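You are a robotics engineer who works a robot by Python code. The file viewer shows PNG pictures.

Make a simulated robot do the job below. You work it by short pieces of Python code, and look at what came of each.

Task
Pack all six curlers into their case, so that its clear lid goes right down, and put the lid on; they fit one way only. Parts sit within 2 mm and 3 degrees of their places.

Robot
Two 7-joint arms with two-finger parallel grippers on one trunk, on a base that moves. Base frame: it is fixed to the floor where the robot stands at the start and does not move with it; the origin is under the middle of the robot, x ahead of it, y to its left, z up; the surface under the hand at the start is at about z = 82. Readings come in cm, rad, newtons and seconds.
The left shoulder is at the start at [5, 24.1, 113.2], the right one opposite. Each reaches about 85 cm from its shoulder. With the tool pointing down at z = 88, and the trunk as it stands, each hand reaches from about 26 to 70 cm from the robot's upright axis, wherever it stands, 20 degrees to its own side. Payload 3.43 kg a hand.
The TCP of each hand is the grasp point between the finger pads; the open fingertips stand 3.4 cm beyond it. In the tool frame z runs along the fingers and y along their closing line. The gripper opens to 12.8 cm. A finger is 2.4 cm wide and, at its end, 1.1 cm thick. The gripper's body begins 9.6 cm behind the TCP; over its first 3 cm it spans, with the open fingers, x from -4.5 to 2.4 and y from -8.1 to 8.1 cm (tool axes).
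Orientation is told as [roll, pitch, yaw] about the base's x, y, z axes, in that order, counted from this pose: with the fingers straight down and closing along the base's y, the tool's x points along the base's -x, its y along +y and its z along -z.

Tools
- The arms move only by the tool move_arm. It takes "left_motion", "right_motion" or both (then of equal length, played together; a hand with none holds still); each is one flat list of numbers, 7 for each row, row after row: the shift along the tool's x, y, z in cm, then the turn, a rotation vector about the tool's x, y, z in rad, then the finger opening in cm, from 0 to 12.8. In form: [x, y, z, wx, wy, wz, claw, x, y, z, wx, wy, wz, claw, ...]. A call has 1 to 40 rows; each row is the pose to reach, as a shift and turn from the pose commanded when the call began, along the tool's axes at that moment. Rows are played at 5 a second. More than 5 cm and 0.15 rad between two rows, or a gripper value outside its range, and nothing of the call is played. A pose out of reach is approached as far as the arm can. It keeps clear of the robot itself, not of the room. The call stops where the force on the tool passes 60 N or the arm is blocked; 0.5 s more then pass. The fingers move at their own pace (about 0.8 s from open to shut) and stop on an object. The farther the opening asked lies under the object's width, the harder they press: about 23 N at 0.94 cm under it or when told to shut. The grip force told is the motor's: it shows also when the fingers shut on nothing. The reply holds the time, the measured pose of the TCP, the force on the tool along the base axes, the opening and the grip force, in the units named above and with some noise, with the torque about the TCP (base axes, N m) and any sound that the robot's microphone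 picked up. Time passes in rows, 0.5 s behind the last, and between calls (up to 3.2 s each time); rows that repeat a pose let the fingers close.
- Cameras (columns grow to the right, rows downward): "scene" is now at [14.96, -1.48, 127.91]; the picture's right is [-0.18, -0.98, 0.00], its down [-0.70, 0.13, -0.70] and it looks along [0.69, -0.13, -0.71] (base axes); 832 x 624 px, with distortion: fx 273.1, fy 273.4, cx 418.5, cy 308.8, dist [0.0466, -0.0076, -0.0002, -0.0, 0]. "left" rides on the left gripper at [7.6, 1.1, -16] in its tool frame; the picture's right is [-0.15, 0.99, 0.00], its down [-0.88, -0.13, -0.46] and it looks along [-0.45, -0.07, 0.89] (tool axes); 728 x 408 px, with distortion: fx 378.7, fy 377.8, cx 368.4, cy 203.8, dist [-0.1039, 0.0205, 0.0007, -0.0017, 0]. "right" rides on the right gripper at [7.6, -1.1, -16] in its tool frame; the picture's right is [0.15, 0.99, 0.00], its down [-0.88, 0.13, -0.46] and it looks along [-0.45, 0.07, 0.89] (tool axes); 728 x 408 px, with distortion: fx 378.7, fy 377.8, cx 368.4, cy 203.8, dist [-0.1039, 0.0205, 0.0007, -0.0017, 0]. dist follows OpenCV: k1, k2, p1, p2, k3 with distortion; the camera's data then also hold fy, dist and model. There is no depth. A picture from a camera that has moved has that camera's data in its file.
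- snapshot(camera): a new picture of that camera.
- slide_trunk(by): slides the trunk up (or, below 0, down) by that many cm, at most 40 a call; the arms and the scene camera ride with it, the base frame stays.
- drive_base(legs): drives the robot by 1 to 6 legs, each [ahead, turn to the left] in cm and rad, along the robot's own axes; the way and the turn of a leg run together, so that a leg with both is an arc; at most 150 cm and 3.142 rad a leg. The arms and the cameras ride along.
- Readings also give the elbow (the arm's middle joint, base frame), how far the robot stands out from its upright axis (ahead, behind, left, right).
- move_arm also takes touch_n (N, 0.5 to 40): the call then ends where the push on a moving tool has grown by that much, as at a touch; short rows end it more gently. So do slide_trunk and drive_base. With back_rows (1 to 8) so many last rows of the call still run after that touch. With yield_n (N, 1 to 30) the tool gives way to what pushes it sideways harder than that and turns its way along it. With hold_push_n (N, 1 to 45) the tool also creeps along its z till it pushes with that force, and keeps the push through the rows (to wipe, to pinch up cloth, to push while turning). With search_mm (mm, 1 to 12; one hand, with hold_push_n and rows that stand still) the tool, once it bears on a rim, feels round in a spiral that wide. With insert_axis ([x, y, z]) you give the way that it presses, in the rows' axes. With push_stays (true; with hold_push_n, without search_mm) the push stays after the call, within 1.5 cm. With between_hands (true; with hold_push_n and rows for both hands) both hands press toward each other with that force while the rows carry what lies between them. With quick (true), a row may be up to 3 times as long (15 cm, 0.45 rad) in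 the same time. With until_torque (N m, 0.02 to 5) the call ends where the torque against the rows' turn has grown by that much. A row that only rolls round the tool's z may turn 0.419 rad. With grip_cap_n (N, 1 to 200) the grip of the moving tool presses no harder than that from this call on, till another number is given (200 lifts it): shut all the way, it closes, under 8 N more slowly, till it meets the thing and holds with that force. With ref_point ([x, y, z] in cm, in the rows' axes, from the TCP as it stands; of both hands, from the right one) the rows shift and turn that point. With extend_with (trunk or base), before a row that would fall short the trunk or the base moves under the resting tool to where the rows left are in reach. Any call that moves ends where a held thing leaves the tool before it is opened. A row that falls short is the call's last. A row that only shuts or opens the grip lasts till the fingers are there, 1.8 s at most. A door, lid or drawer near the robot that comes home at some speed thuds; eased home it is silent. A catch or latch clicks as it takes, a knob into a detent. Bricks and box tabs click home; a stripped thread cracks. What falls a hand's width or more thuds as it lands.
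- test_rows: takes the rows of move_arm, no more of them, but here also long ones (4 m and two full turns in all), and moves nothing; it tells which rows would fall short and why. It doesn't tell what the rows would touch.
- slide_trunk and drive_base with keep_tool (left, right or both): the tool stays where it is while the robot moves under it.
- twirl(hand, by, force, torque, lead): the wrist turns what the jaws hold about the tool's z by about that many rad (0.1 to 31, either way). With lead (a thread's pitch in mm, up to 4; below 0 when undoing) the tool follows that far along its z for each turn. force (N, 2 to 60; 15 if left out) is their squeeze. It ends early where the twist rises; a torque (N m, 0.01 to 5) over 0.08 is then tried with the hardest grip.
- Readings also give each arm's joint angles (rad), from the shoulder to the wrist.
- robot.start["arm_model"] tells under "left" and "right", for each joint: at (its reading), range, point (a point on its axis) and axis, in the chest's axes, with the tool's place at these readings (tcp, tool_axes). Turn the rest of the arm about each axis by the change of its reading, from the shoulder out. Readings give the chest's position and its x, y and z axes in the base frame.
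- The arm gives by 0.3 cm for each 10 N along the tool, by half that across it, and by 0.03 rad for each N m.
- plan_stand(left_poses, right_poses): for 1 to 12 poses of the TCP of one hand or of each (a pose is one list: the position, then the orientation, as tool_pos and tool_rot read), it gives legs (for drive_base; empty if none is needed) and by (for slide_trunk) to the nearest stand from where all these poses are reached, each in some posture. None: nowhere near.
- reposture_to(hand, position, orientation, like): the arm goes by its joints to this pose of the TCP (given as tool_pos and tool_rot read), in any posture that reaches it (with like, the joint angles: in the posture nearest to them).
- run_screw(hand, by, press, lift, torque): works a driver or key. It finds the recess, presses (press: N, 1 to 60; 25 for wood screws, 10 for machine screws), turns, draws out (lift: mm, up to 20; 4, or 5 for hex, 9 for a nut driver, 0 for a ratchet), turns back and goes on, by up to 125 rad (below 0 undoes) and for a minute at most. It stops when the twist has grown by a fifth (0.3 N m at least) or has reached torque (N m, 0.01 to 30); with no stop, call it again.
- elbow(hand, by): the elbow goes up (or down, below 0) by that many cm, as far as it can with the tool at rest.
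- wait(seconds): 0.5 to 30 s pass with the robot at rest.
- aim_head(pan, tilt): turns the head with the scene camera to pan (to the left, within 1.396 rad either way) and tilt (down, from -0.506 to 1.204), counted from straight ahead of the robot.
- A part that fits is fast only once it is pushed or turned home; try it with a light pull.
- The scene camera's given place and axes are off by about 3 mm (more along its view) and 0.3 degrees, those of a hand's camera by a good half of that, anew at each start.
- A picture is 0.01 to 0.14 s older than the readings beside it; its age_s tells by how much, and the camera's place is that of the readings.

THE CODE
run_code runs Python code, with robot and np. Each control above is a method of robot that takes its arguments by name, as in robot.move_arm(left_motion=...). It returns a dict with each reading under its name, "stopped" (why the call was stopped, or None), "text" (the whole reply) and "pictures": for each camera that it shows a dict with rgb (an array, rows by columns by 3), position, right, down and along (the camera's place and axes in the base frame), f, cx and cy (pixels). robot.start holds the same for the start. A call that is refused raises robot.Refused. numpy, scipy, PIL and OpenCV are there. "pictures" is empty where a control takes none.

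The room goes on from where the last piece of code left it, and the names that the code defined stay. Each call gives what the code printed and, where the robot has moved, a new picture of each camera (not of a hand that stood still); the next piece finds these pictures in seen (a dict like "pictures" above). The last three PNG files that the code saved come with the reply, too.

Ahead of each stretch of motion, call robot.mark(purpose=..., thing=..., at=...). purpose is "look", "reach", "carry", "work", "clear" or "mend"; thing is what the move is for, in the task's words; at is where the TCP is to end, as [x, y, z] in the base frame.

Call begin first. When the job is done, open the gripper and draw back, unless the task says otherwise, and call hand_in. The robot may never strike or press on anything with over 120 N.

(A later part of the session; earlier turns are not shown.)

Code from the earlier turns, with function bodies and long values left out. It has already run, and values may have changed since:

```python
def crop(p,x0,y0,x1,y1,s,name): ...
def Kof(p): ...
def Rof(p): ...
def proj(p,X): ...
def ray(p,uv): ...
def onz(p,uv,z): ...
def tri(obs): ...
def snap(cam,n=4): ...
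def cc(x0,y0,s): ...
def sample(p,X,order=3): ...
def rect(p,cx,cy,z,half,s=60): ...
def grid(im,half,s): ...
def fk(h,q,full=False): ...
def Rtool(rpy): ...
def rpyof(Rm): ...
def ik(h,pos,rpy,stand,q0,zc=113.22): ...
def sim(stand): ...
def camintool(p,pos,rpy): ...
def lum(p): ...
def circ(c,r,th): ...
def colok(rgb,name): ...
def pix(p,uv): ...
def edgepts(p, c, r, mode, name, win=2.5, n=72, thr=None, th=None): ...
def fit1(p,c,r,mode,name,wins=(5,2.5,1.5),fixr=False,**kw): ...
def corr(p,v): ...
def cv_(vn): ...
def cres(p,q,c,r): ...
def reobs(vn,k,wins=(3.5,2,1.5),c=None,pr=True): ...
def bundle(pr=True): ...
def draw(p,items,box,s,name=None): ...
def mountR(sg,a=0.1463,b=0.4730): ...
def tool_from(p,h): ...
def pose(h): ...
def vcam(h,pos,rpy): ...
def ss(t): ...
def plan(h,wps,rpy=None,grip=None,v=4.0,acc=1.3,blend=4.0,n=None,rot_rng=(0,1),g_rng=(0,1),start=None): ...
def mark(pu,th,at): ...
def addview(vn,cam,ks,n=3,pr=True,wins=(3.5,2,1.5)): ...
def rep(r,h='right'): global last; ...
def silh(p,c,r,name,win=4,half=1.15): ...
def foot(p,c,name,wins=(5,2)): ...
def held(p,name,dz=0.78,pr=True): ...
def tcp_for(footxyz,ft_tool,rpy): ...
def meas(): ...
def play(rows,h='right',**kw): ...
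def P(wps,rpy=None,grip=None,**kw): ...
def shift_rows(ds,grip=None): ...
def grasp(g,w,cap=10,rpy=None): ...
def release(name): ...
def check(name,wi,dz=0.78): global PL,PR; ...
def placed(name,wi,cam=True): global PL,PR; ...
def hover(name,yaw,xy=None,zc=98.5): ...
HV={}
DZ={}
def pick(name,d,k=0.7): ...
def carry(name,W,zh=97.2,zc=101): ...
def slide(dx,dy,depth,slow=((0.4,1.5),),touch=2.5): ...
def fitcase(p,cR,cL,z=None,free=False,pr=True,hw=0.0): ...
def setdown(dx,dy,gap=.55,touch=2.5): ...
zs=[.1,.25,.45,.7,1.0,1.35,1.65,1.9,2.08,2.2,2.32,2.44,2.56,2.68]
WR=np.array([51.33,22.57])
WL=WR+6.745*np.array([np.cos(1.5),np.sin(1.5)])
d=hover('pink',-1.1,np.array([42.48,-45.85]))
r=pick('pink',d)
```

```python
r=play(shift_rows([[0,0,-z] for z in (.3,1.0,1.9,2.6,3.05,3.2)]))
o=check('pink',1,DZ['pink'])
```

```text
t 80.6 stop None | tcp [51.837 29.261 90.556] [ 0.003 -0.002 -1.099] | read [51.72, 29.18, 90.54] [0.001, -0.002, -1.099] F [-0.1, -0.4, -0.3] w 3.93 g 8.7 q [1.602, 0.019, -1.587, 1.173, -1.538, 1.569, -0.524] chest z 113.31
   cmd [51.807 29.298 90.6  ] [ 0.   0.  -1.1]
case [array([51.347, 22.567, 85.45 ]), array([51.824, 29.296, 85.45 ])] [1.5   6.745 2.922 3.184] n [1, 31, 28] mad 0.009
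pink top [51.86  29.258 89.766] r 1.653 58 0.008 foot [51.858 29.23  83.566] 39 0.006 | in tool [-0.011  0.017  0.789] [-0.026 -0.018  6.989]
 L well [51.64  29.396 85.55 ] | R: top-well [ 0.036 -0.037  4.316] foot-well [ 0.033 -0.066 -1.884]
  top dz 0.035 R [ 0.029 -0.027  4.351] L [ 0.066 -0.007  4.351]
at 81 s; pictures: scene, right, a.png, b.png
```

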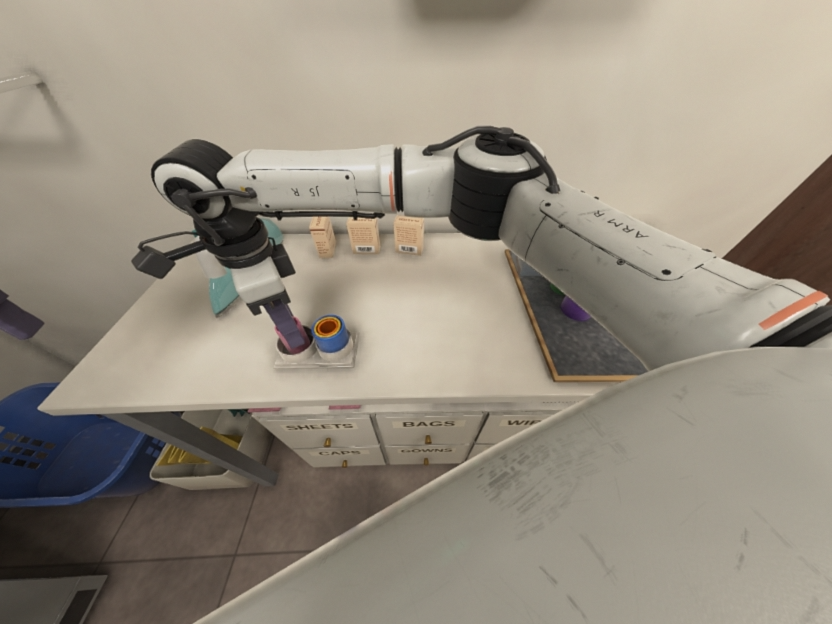

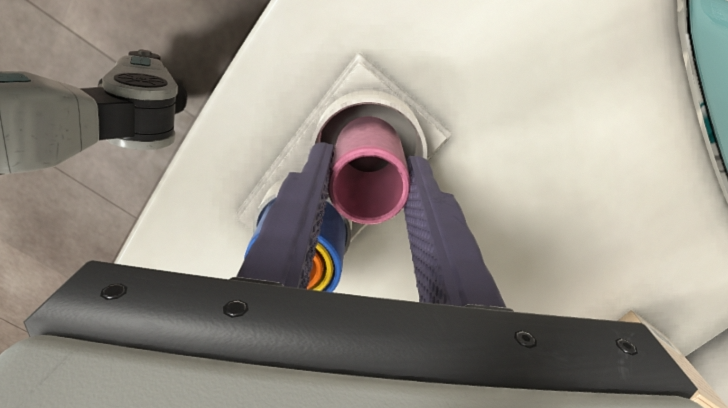

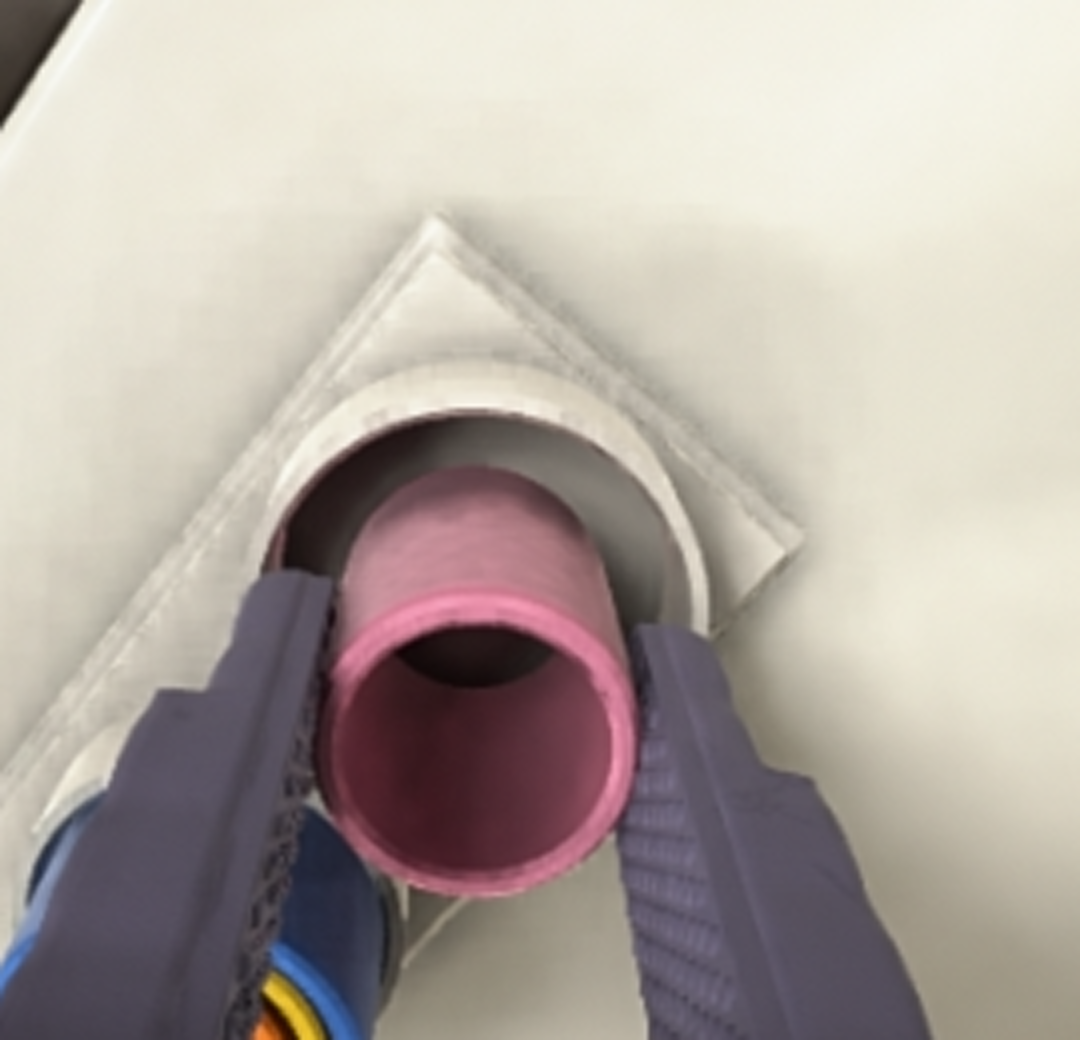

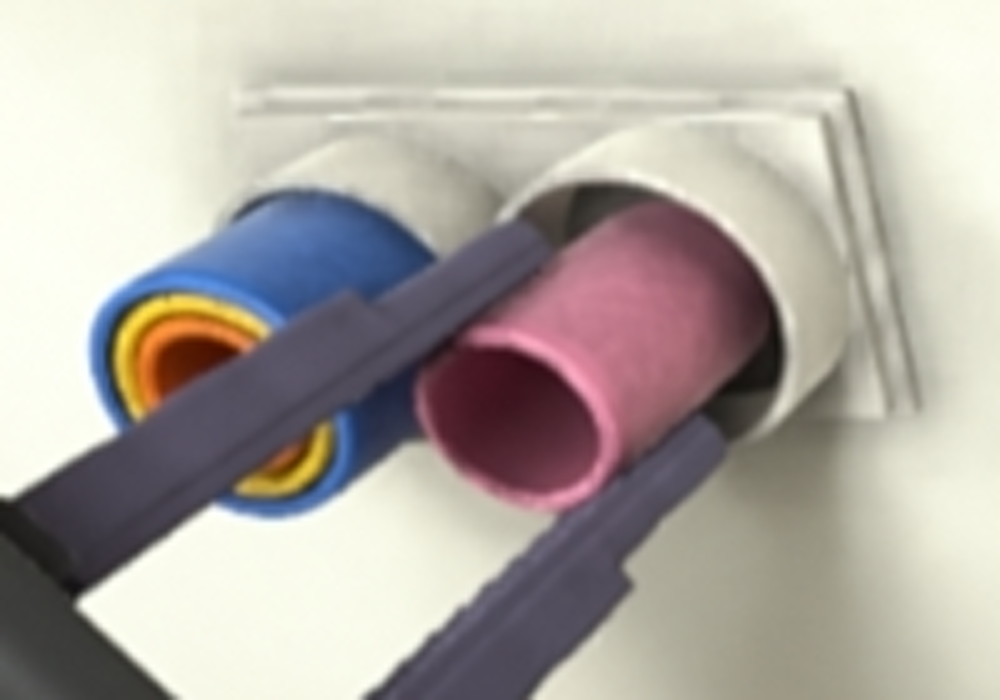

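```python
r=setdown(-.02,0,gap=.6)
o=check('pink',1,DZ['pink'])
e=np.mean(o['top'],0)
if r['stopped'] and np.hypot(*e[:2])<.13 and abs(e[2]-3.75)<.2:
    release('pink'); placed(['pink'],1); E4=PR
    d=hover('green',-0.35,np.array([63.8,-27.45]))
```

```text
t 82.7 stop stopped in row 8 (right hand): the force on the tool changed by as much as was asked; the commanded pose now lies on the row's line, as far along as the tool got | tcp [51.757 29.218 89.935] [ 0.003 -0.    -1.097] | read [51.74, 29.31, 89.92] [0.001, -0.002, -1.099] F [0.1, -0.4, 0.6] w 3.93 g 8.8 q [1.593, 0.019, -1.592, 1.175, -1.545, 1.56, -0.524] chest z 113.31
  !! stopped in row 8 (right hand): the force on the tool changed by as much as was asked; the commanded pose now lies on the row's line, as far along as the tool got
   cmd [51.746 29.279 89.925] [ 0.   0.  -1.1]
case [array([51.253, 22.546, 85.45 ]), array([51.732, 29.274, 85.45 ])] [1.5   6.745 2.921 3.185] n [5, 25, 29] mad 0.012
pink top [51.78  29.217 89.145] r 1.652 58 0.007 foot [51.778 29.196 82.946] 36 0.006 | in tool [-0.011  0.017  0.789] [-0.027 -0.014  6.989]
 L well [51.638 29.399 85.55 ] | R: top-well [ 0.048 -0.057  3.695] foot-well [ 0.046 -0.078 -2.504]
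  top dz 0.088 R [ 0.028 -0.031  3.784] L [ 0.064 -0.012  3.784]
t 84.5 stop None | tcp [51.759 29.394 94.968] [ 0.001 -0.001 -1.099] | read [51.76, 29.1, 95.09] [0.001, 0.0, -1.098] F [-0.1, 1.1, -0.9] w 5.39 g 0.2 q [1.674, 0.012, -1.541, 1.155, -1.492, 1.639, -0.532] chest z 113.31
   cmd [51.746 29.279 94.925] [ 0.   0.  -1.1]
pink L (array([ 0.064, -0.064,  3.75 ]), 65) R (array([ 0.019, -0.016,  3.75 ]), np.float64(1.642), 60)
case in L [array([51.183, 22.668, 85.55 ]), array([51.642, 29.398, 85.55 ])]
every row is in reach
t 88.9 stop None | tcp [ 63.771 -27.364  94.416] [-0.003  0.001 -0.347] | read [63.76, -27.39, 94.54] [-0.003, 0.001, -0.347] F [0.3, -0.2, -0.2] w 7.09 g 0.1 q [1.587, 1.424, -1.436, 1.532, -1.574, 1.724, -2.321] chest z 113.32
   cmd [ 63.8  -27.45  94.5 ] [ 0.    0.   -0.35]
green [ 63.696 -27.416  89.03 ] 2.143 57 0.009 offset [-0.076 -0.051 -5.386]
at 89 s; pictures: scene, right, a.png, b.png
```

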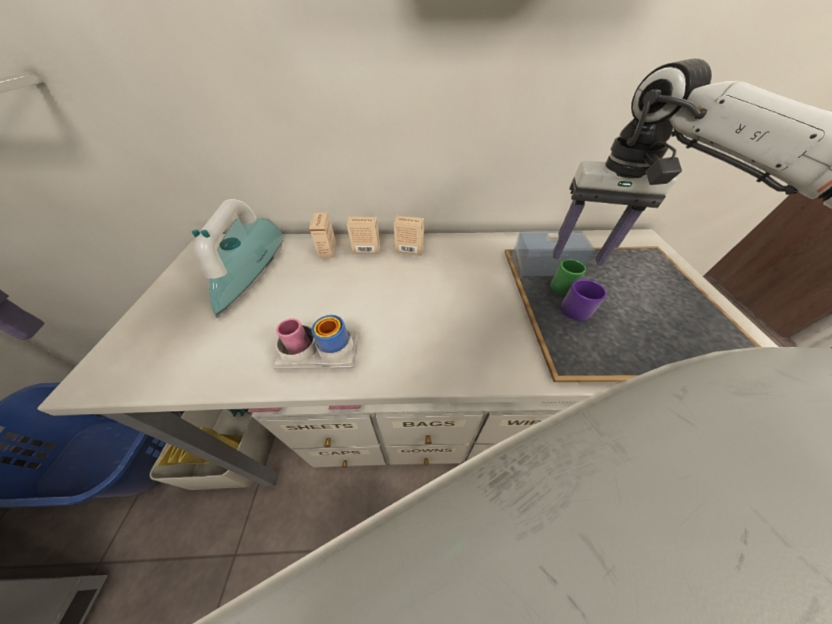

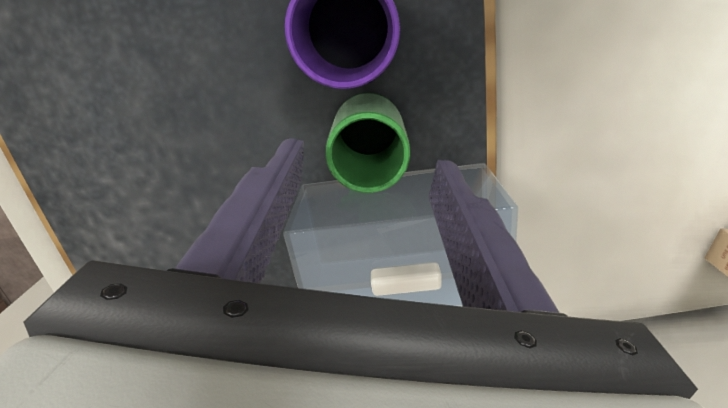

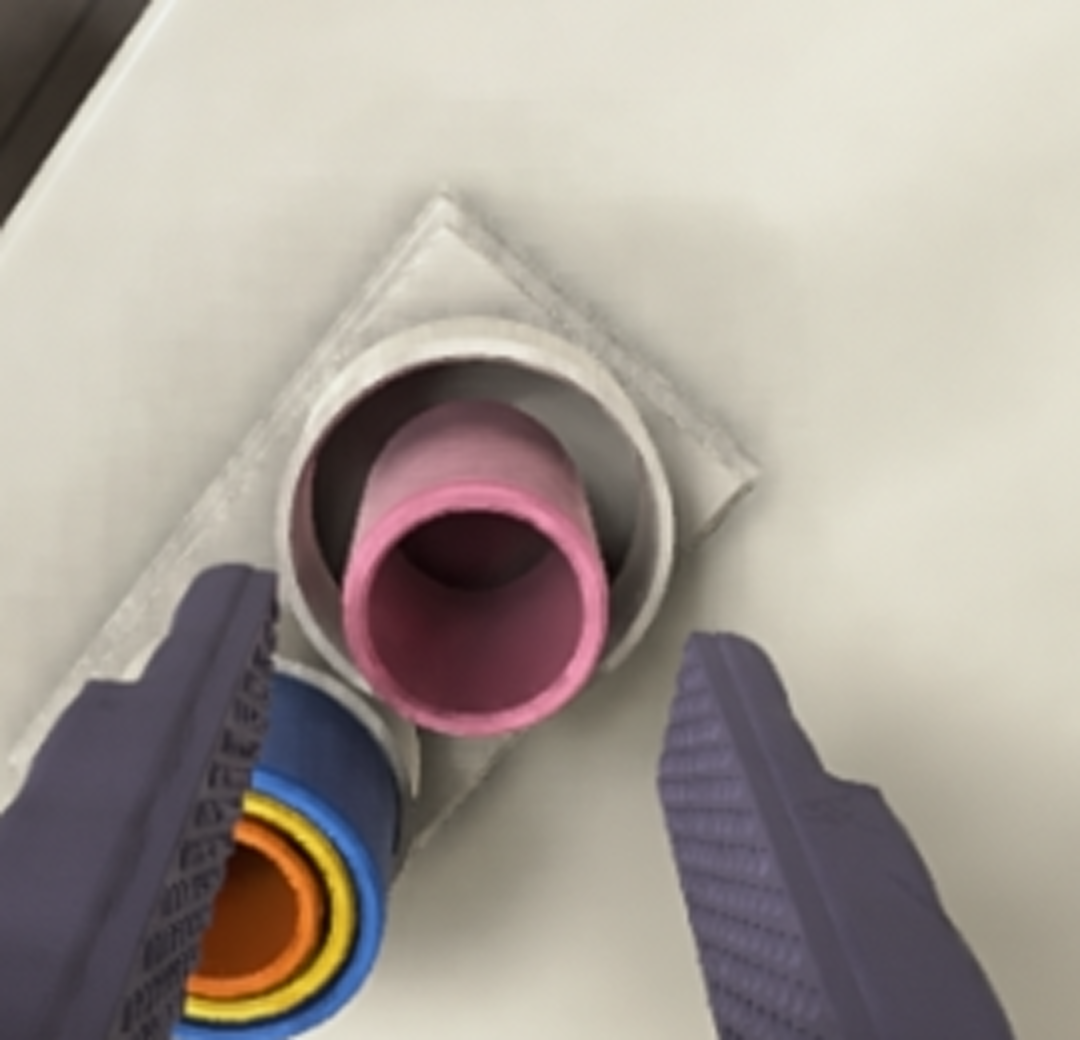

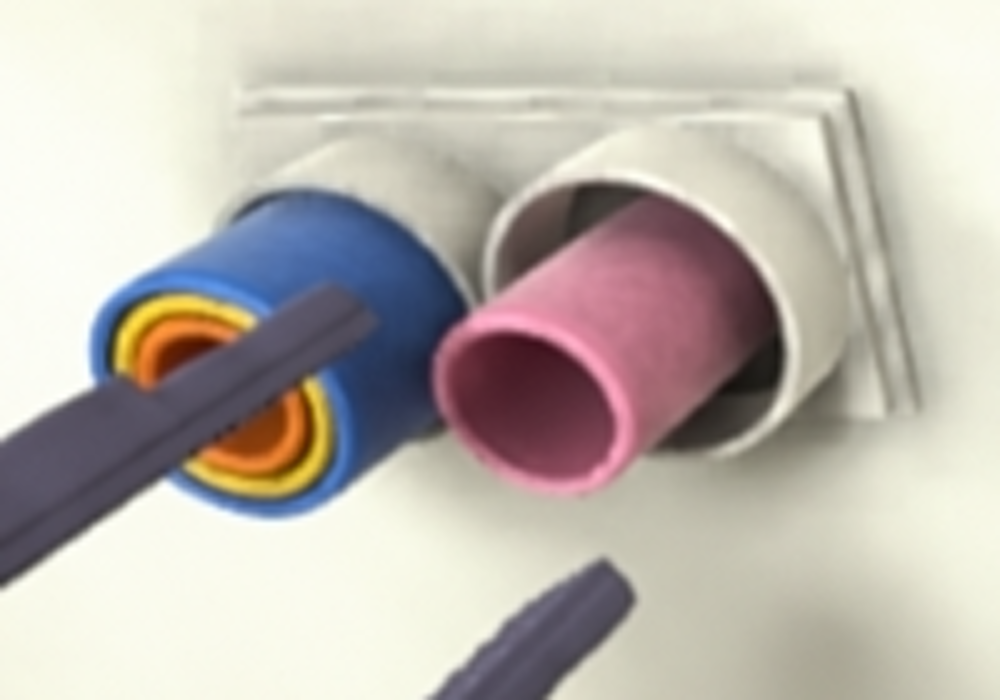

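```python
e=onz(HV['green'],[(286,232),(516,207)],89.6); print('lid front edge',e)
t,Rt=pose('right'); fx=max((t+Rt@[a,b,0])[0] for a in(-1.2,1.2) for b in(-4.9,4.9)); print('finger max x',fx)
assert fx<np.interp(-23.4,e[:,1],e[:,0])-.8
r=pick('green',d)
if r['right_grip_force']>6 and abs(r['right_width']-4.9)<.25:
    carry('green',WL); o=check('green',1,DZ['green'])
```

```text
lid front edge [[ 67.605 -33.545  89.6  ]
 [ 68.71  -18.934  89.6  ]]
finger max x 66.5660407001156
t 92.0 stop None | tcp [ 63.684 -27.569  89.775] [-0.004  0.004 -0.347] | read [63.76, -27.5, 89.87] [-0.003, 0.003, -0.347] F [0.5, 0.7, -0.6] w 4.9 g 9.0 q [1.494, 1.44, -1.477, 1.546, -1.581, 1.593, -2.323] chest z 113.32
   cmd [ 63.747 -27.486  89.851] [ 0.    0.   -0.35]
green top [ 63.667 -27.563  88.987] r 2.142 63 0.007 foot [ 63.681 -27.579  82.787] 5 0.004 | in tool [0.015 0.004 0.788] [-0.028  0.019  6.988]
every row is in reach
t 96.7 stop None | tcp [51.972 29.338 97.101] [ 0.    -0.    -1.099] | read [51.96, 29.15, 97.11] [0.0, 0.0, -1.099] F [-0.8, 0.0, -0.4] w 4.9 g 8.6 q [1.702, 0.007, -1.52, 1.131, -1.473, 1.674, -0.543] chest z 113.34
   cmd [51.807 29.298 97.2  ] [ 0.   0.  -1.1]
case [array([51.347, 22.64 , 85.45 ]), array([51.824, 29.368, 85.45 ])] [1.5   6.745 2.923 3.187] n [36, 55] mad 0.014
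green top [51.937 29.272 96.313] r 2.204 56 0.027 foot [51.974 29.339 90.113] 19 0.008 | in tool [-0.042 -0.062  0.788] [0.001 0.002 6.988]
 L well [51.64  29.398 85.55 ] | R: top-well [ 0.113 -0.096 10.863] foot-well [ 0.15  -0.029  4.663]
  top dz -0.091 R [ 0.127 -0.116 10.771] L [ 0.25  -0.046 10.771]
  foot dz 0.09 R [ 0.136 -0.009  4.753] L [0.173 0.012 4.753]
at 97 s; pictures: scene, right, a.png, b.png
```

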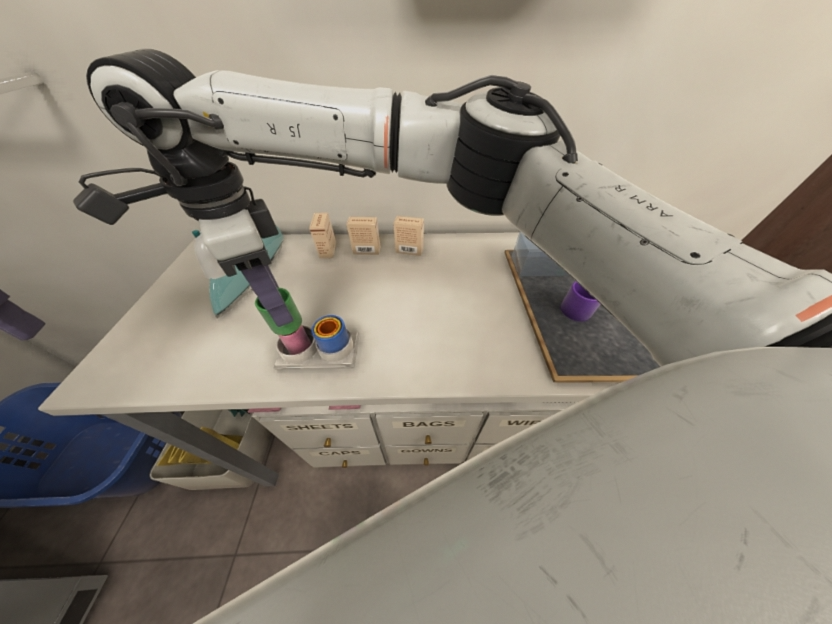

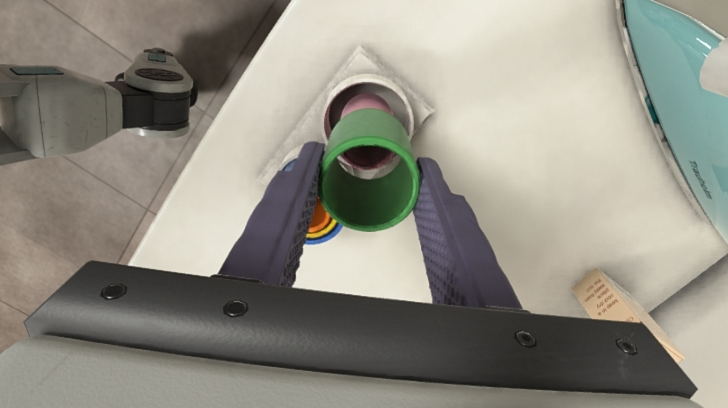

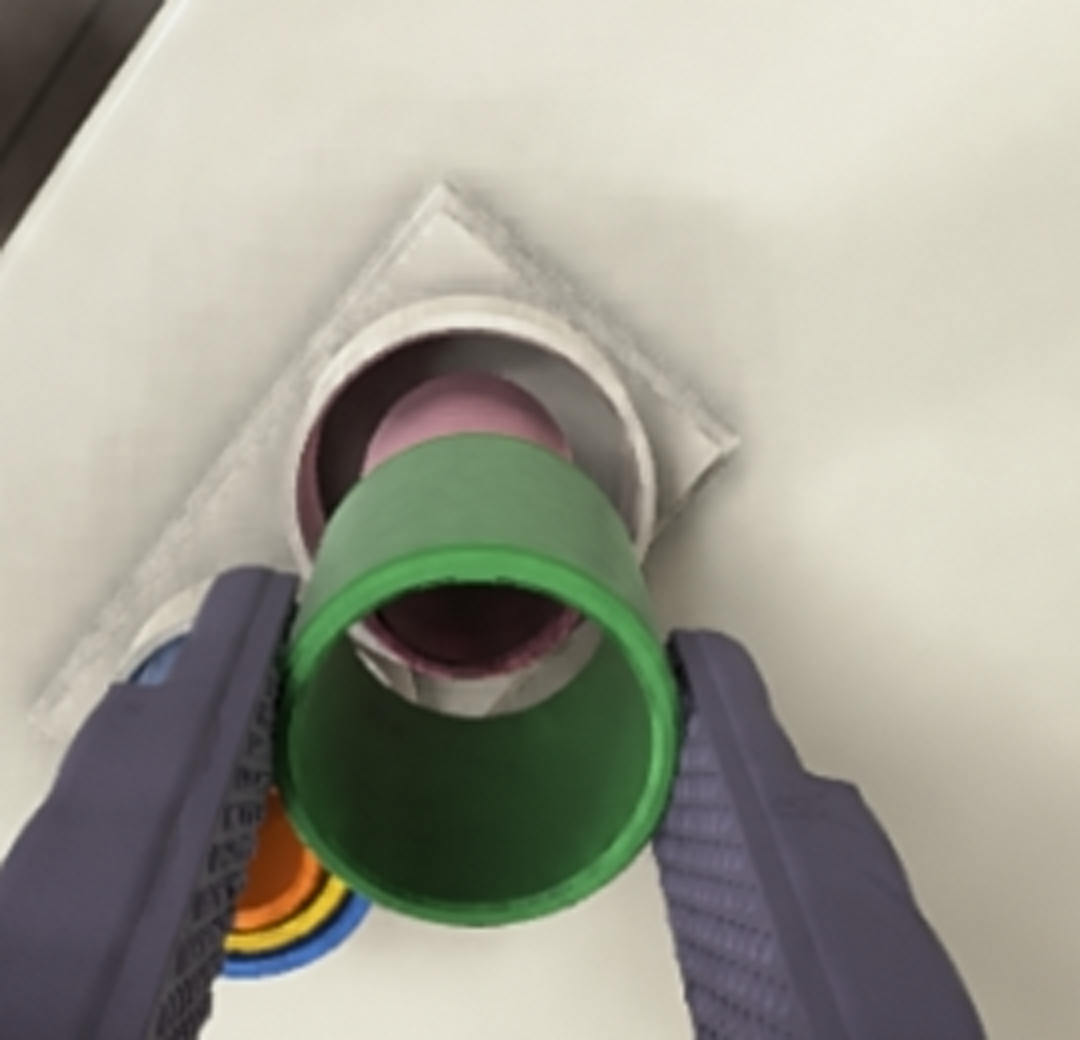

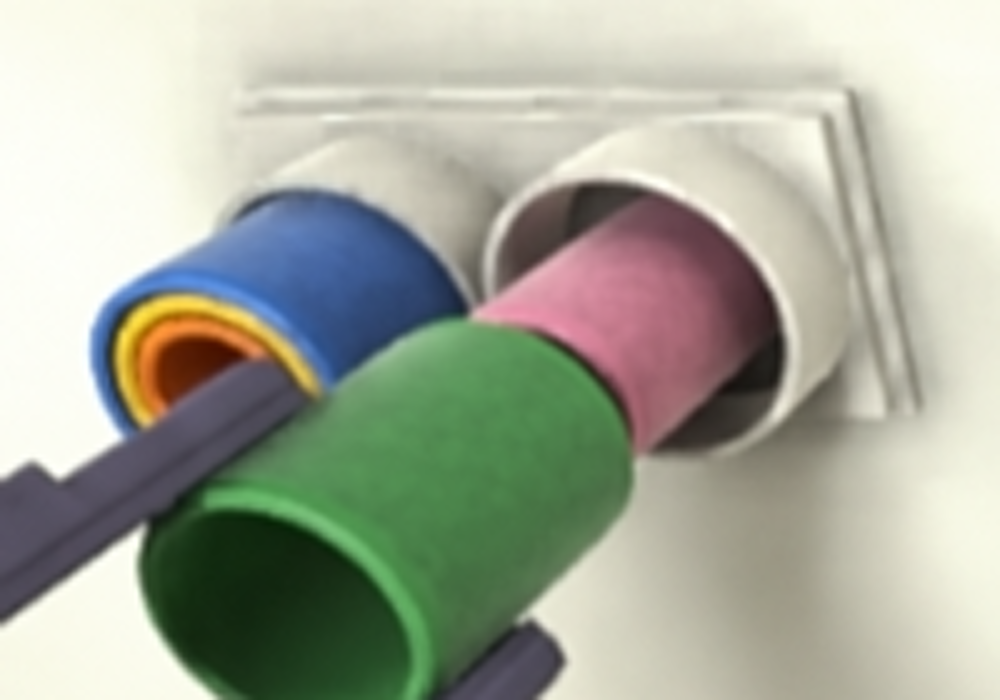

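```python
def slide(dx,dy,depth,slow=((0.5,1.5),),touch=2.5,ramp=(-.07,.14)):
    zs=[];z=0
    while z<depth-1e-6:
        st=0.25 if (z<.1 or any(a-.2<=z<b for a,b in slow) or depth-z<.5) else 0.48
        z=min(depth,z+st); zs.append(z)
    return play(shift_rows([[dx+ramp[0]*min(1,z/4),dy+ramp[1]*min(1,z/4),-z] for z in zs]),touch_n=touch)
r=slide(-.15,0,6.6)
o=check('green',1,DZ['green'])
```

```text
t 100.4 stop None | tcp [51.659 29.394 90.677] [ 0.001 -0.001 -1.099] | read [51.68, 29.4, 90.7] [0.0, 0.0, -1.099] F [0.0, -0.5, 0.0] w 4.9 g 8.6 q [1.6, 0.01, -1.583, 1.162, -1.539, 1.573, -0.524] chest z 113.34
   cmd [51.587 29.438 90.6  ] [ 0.   0.  -1.1]
case [array([51.124, 22.594, 85.45 ]), array([51.601, 29.322, 85.45 ])] [1.5   6.745 2.921 3.185] n [5, 29] mad 0.02
green top [51.661 29.406 89.889] r 2.143 64 0.008 foot [51.585 29.439 83.689] 13 0.012 | in tool [0.01  0.007 0.788] [ 0.08  -0.052  6.988]
 L well [51.631 29.413 85.55 ] | R: top-well [0.06  0.083 4.439] foot-well [-0.016  0.117 -1.761]
  top dz -0.302 R [ 0.123 -0.007  4.137] L [ 0.087 -0.027  4.137]
at 100 s; pictures: scene, right, a.png, b.png
```

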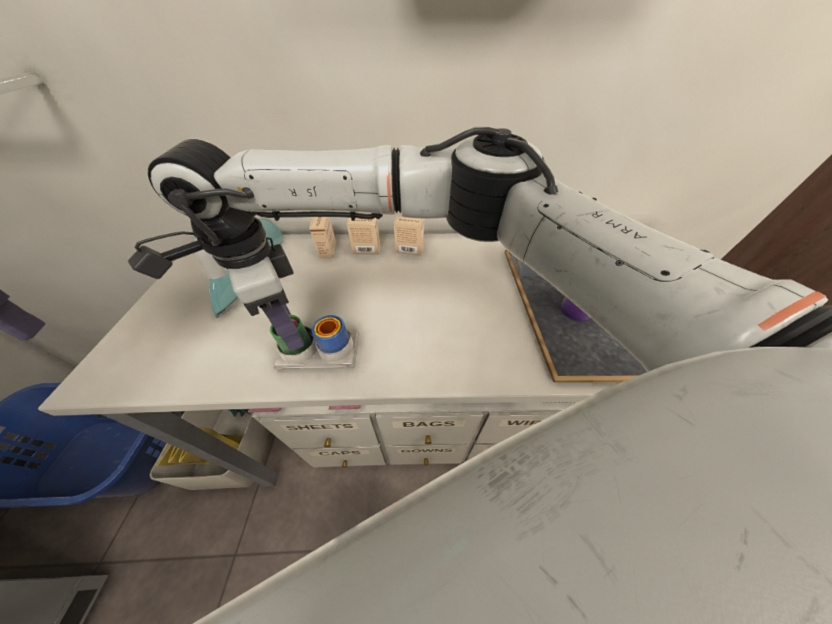

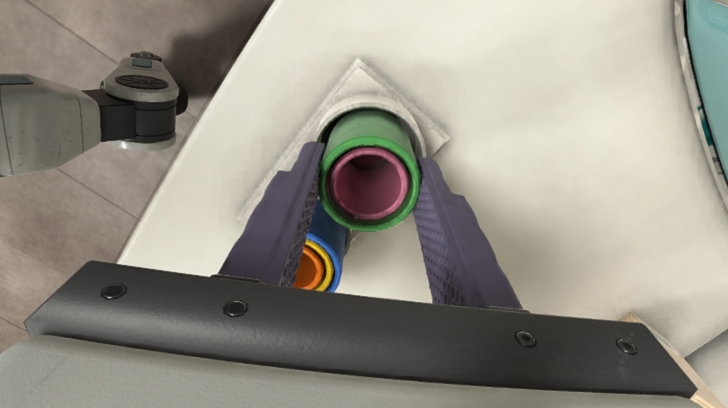

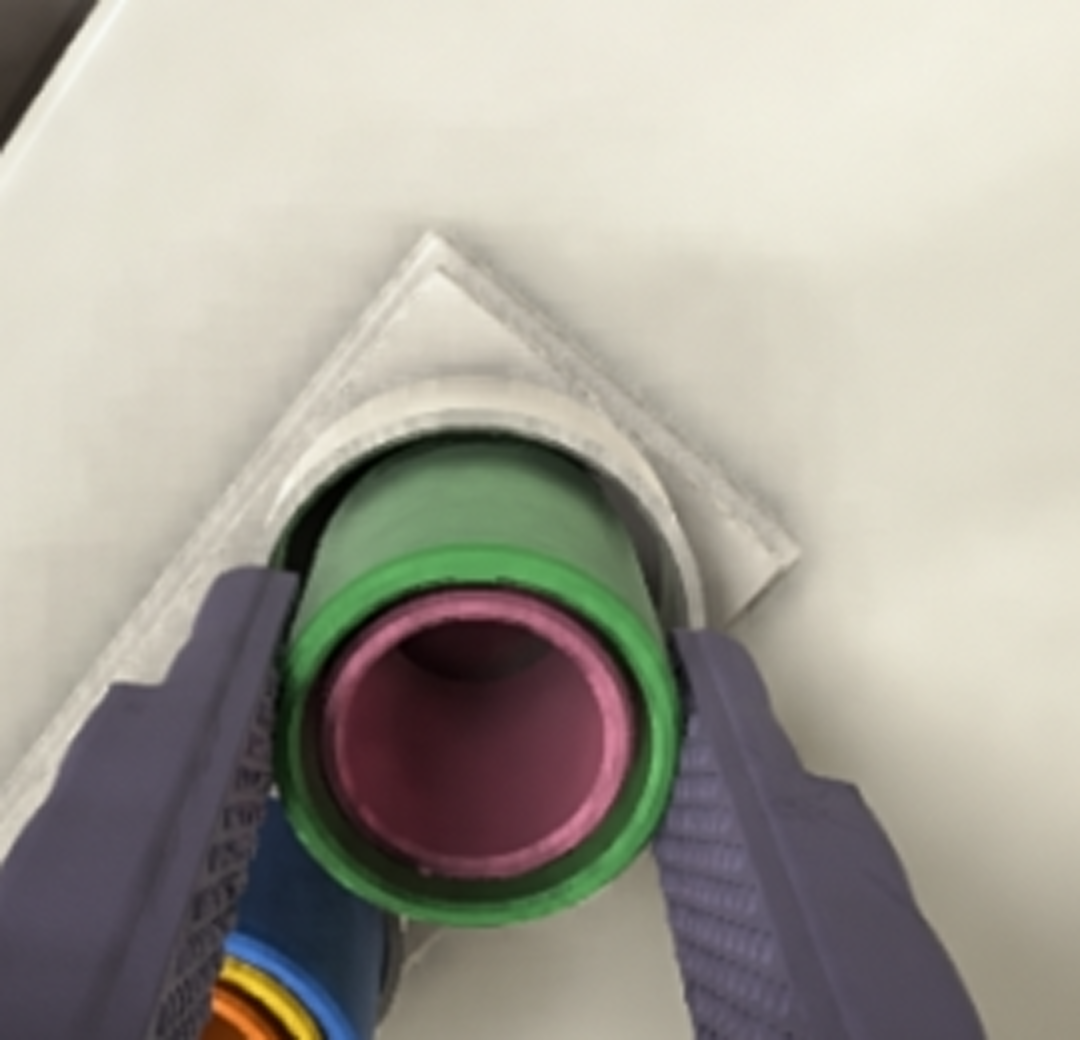

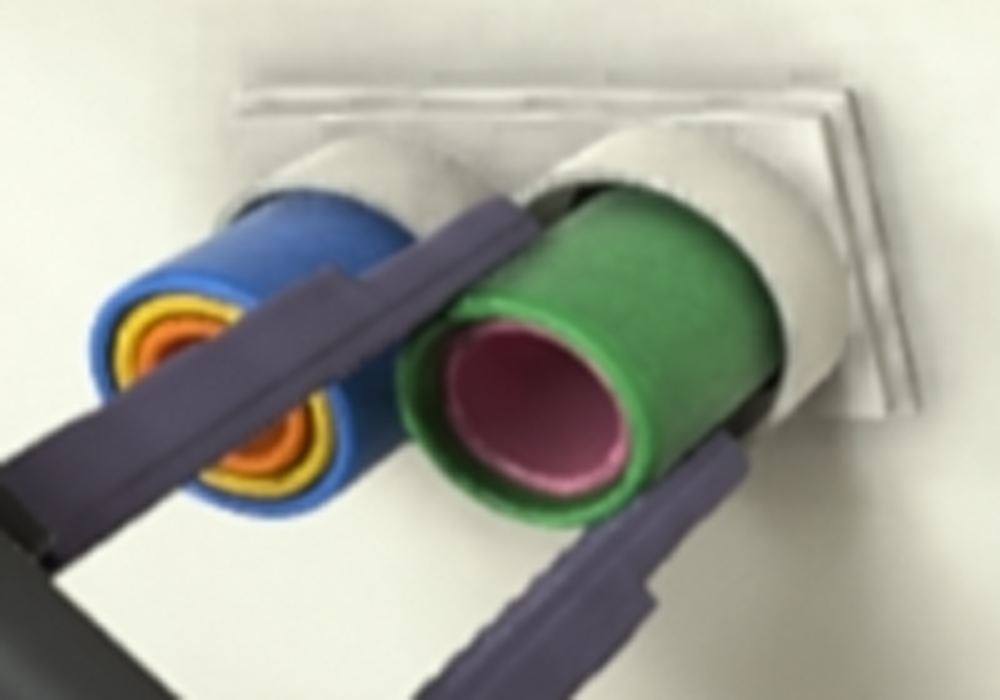

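```python
r=setdown(-.01,-.06,gap=.6)
o=check('green',1,DZ['green']); placed(['pink','green'],1)
```

```text
t 102.3 stop stopped in row 7 (right hand): the force on the tool changed by as much as was asked; the commanded pose now lies on the row's line, as far along as the tool got | tcp [51.532 29.306 90.043] [-0.001 -0.002 -1.098] | read [51.7, 29.22, 90.01] [-0.002, 0.0, -1.1] F [0.3, 0.8, 0.5] w 4.9 g 8.6 q [1.59, 0.014, -1.59, 1.169, -1.545, 1.562, -0.522] chest z 113.34
  !! stopped in row 7 (right hand): the force on the tool changed by as much as was asked; the commanded pose now lies on the row's line, as far along as the tool got
   cmd [51.644 29.249 90.021] [ 0.   0.  -1.1]
case [array([50.989, 22.624, 85.45 ]), array([51.466, 29.352, 85.45 ])] [1.5   6.745 2.921 3.184] n [10, 29] mad 0.022
green top [51.539 29.312 89.255] r 2.157 60 0.031 foot [51.569 29.286 83.055] 17 0.013 | in tool [0.003 0.01  0.788] [-0.022  0.032  6.988]
 L well [51.666 29.399 85.55 ] | R: top-well [ 0.072 -0.04   3.805] foot-well [ 0.103 -0.066 -2.395]
  top dz -0.291 R [ 0.134 -0.128  3.514] L [ 0.034 -0.181  3.514]
pink L (array([ 0.378, -0.572,  3.75 ]), 63) R (array([ 0.198, -0.105,  3.75 ]), np.float64(1.648), 68)
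green L (array([ 0.267, -0.495,  3.75 ]), 45) R (array([ 0.091, -0.058,  3.75 ]), np.float64(2.161), 54)
case in L [array([50.852, 23.258, 85.55 ]), array([51.308, 29.987, 85.55 ])]
at 102 s; pictures: scene, right, a.png, b.png
```

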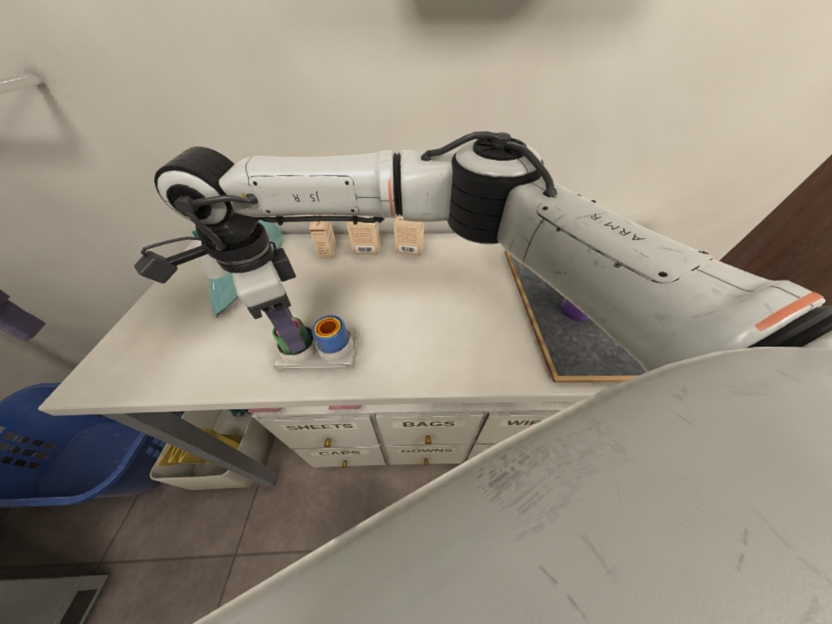

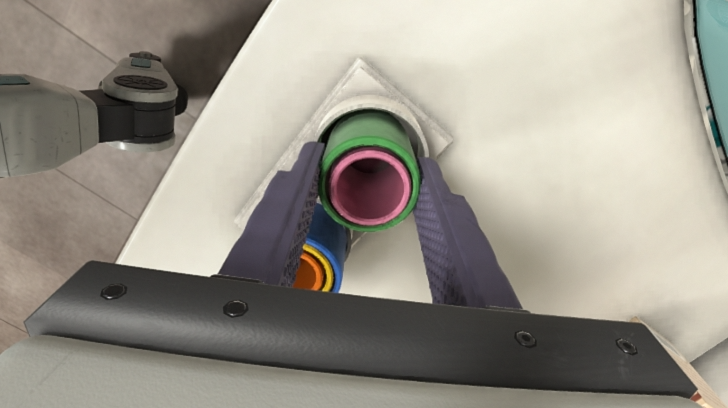

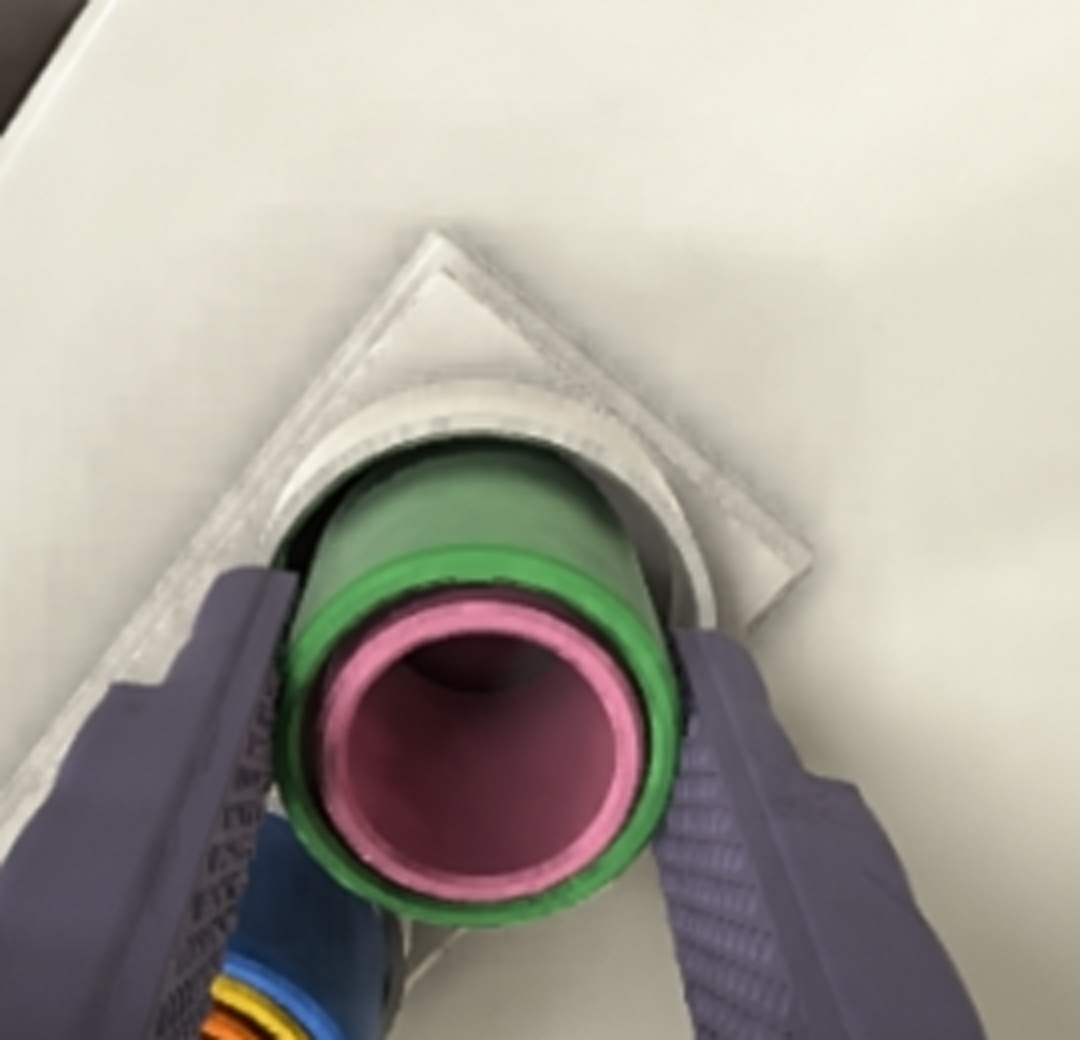

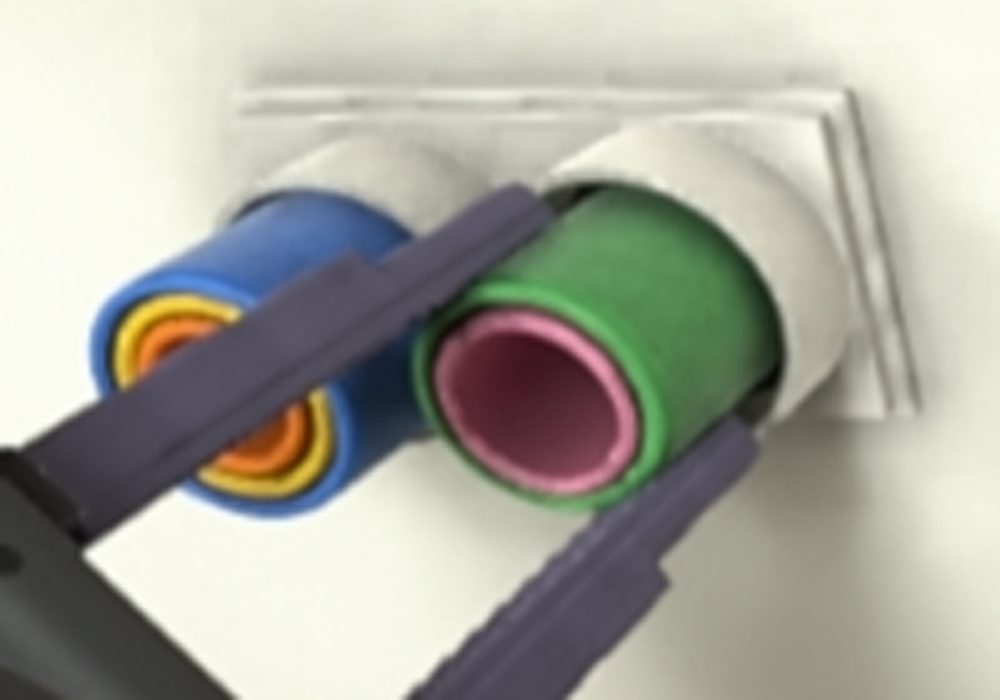

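```python
csl=[np.array([51.183,22.668,85.55]),np.array([51.642,29.398,85.55])]
release('green'); placed(['pink','green'],1); E5=PR
d=hover('purple',-1.1,np.array([56.75,-27.38]))
```

```text
t 104.3 stop None | tcp [51.699 29.388 94.959] [-0.002  0.001 -1.099] | read [51.66, 29.27, 95.2] [-0.002, 0.0, -1.1] F [-0.1, -0.2, -0.8] w 6.41 g 0.1 q [1.67, 0.007, -1.539, 1.15, -1.492, 1.641, -0.531] chest z 113.34
   cmd [51.644 29.249 95.021] [ 0.   0.  -1.1]
pink L (array([0.043, 0.023, 3.75 ]), 70) R (array([0.053, 0.019, 3.75 ]), np.float64(1.635), 68)
green L (array([-0.031,  0.022,  3.75 ]), 55) R (array([-0.081,  0.012,  3.75 ]), np.float64(2.197), 64)
case in L [array([51.173, 22.665, 85.55 ]), array([51.633, 29.394, 85.55 ])]
every row is in reach
t 108.2 stop None | tcp [ 56.674 -27.273  94.619] [-0.002 -0.003 -1.098] | read [56.76, -27.39, 94.64] [-0.003, -0.004, -1.093] F [0.9, 1.0, 0.4] w 8.1 g 0.2 q [1.593, 1.627, -1.435, 1.847, -1.531, 1.726, -1.457] chest z 113.34
   cmd [ 56.75 -27.38  94.5 ] [ 0.   0.  -1.1]
purple [ 56.649 -27.488  89.03 ] 2.641 62 0.008 offset [-0.026 -0.214 -5.589]
at 108 s; pictures: scene, right, a.png, b.png
```

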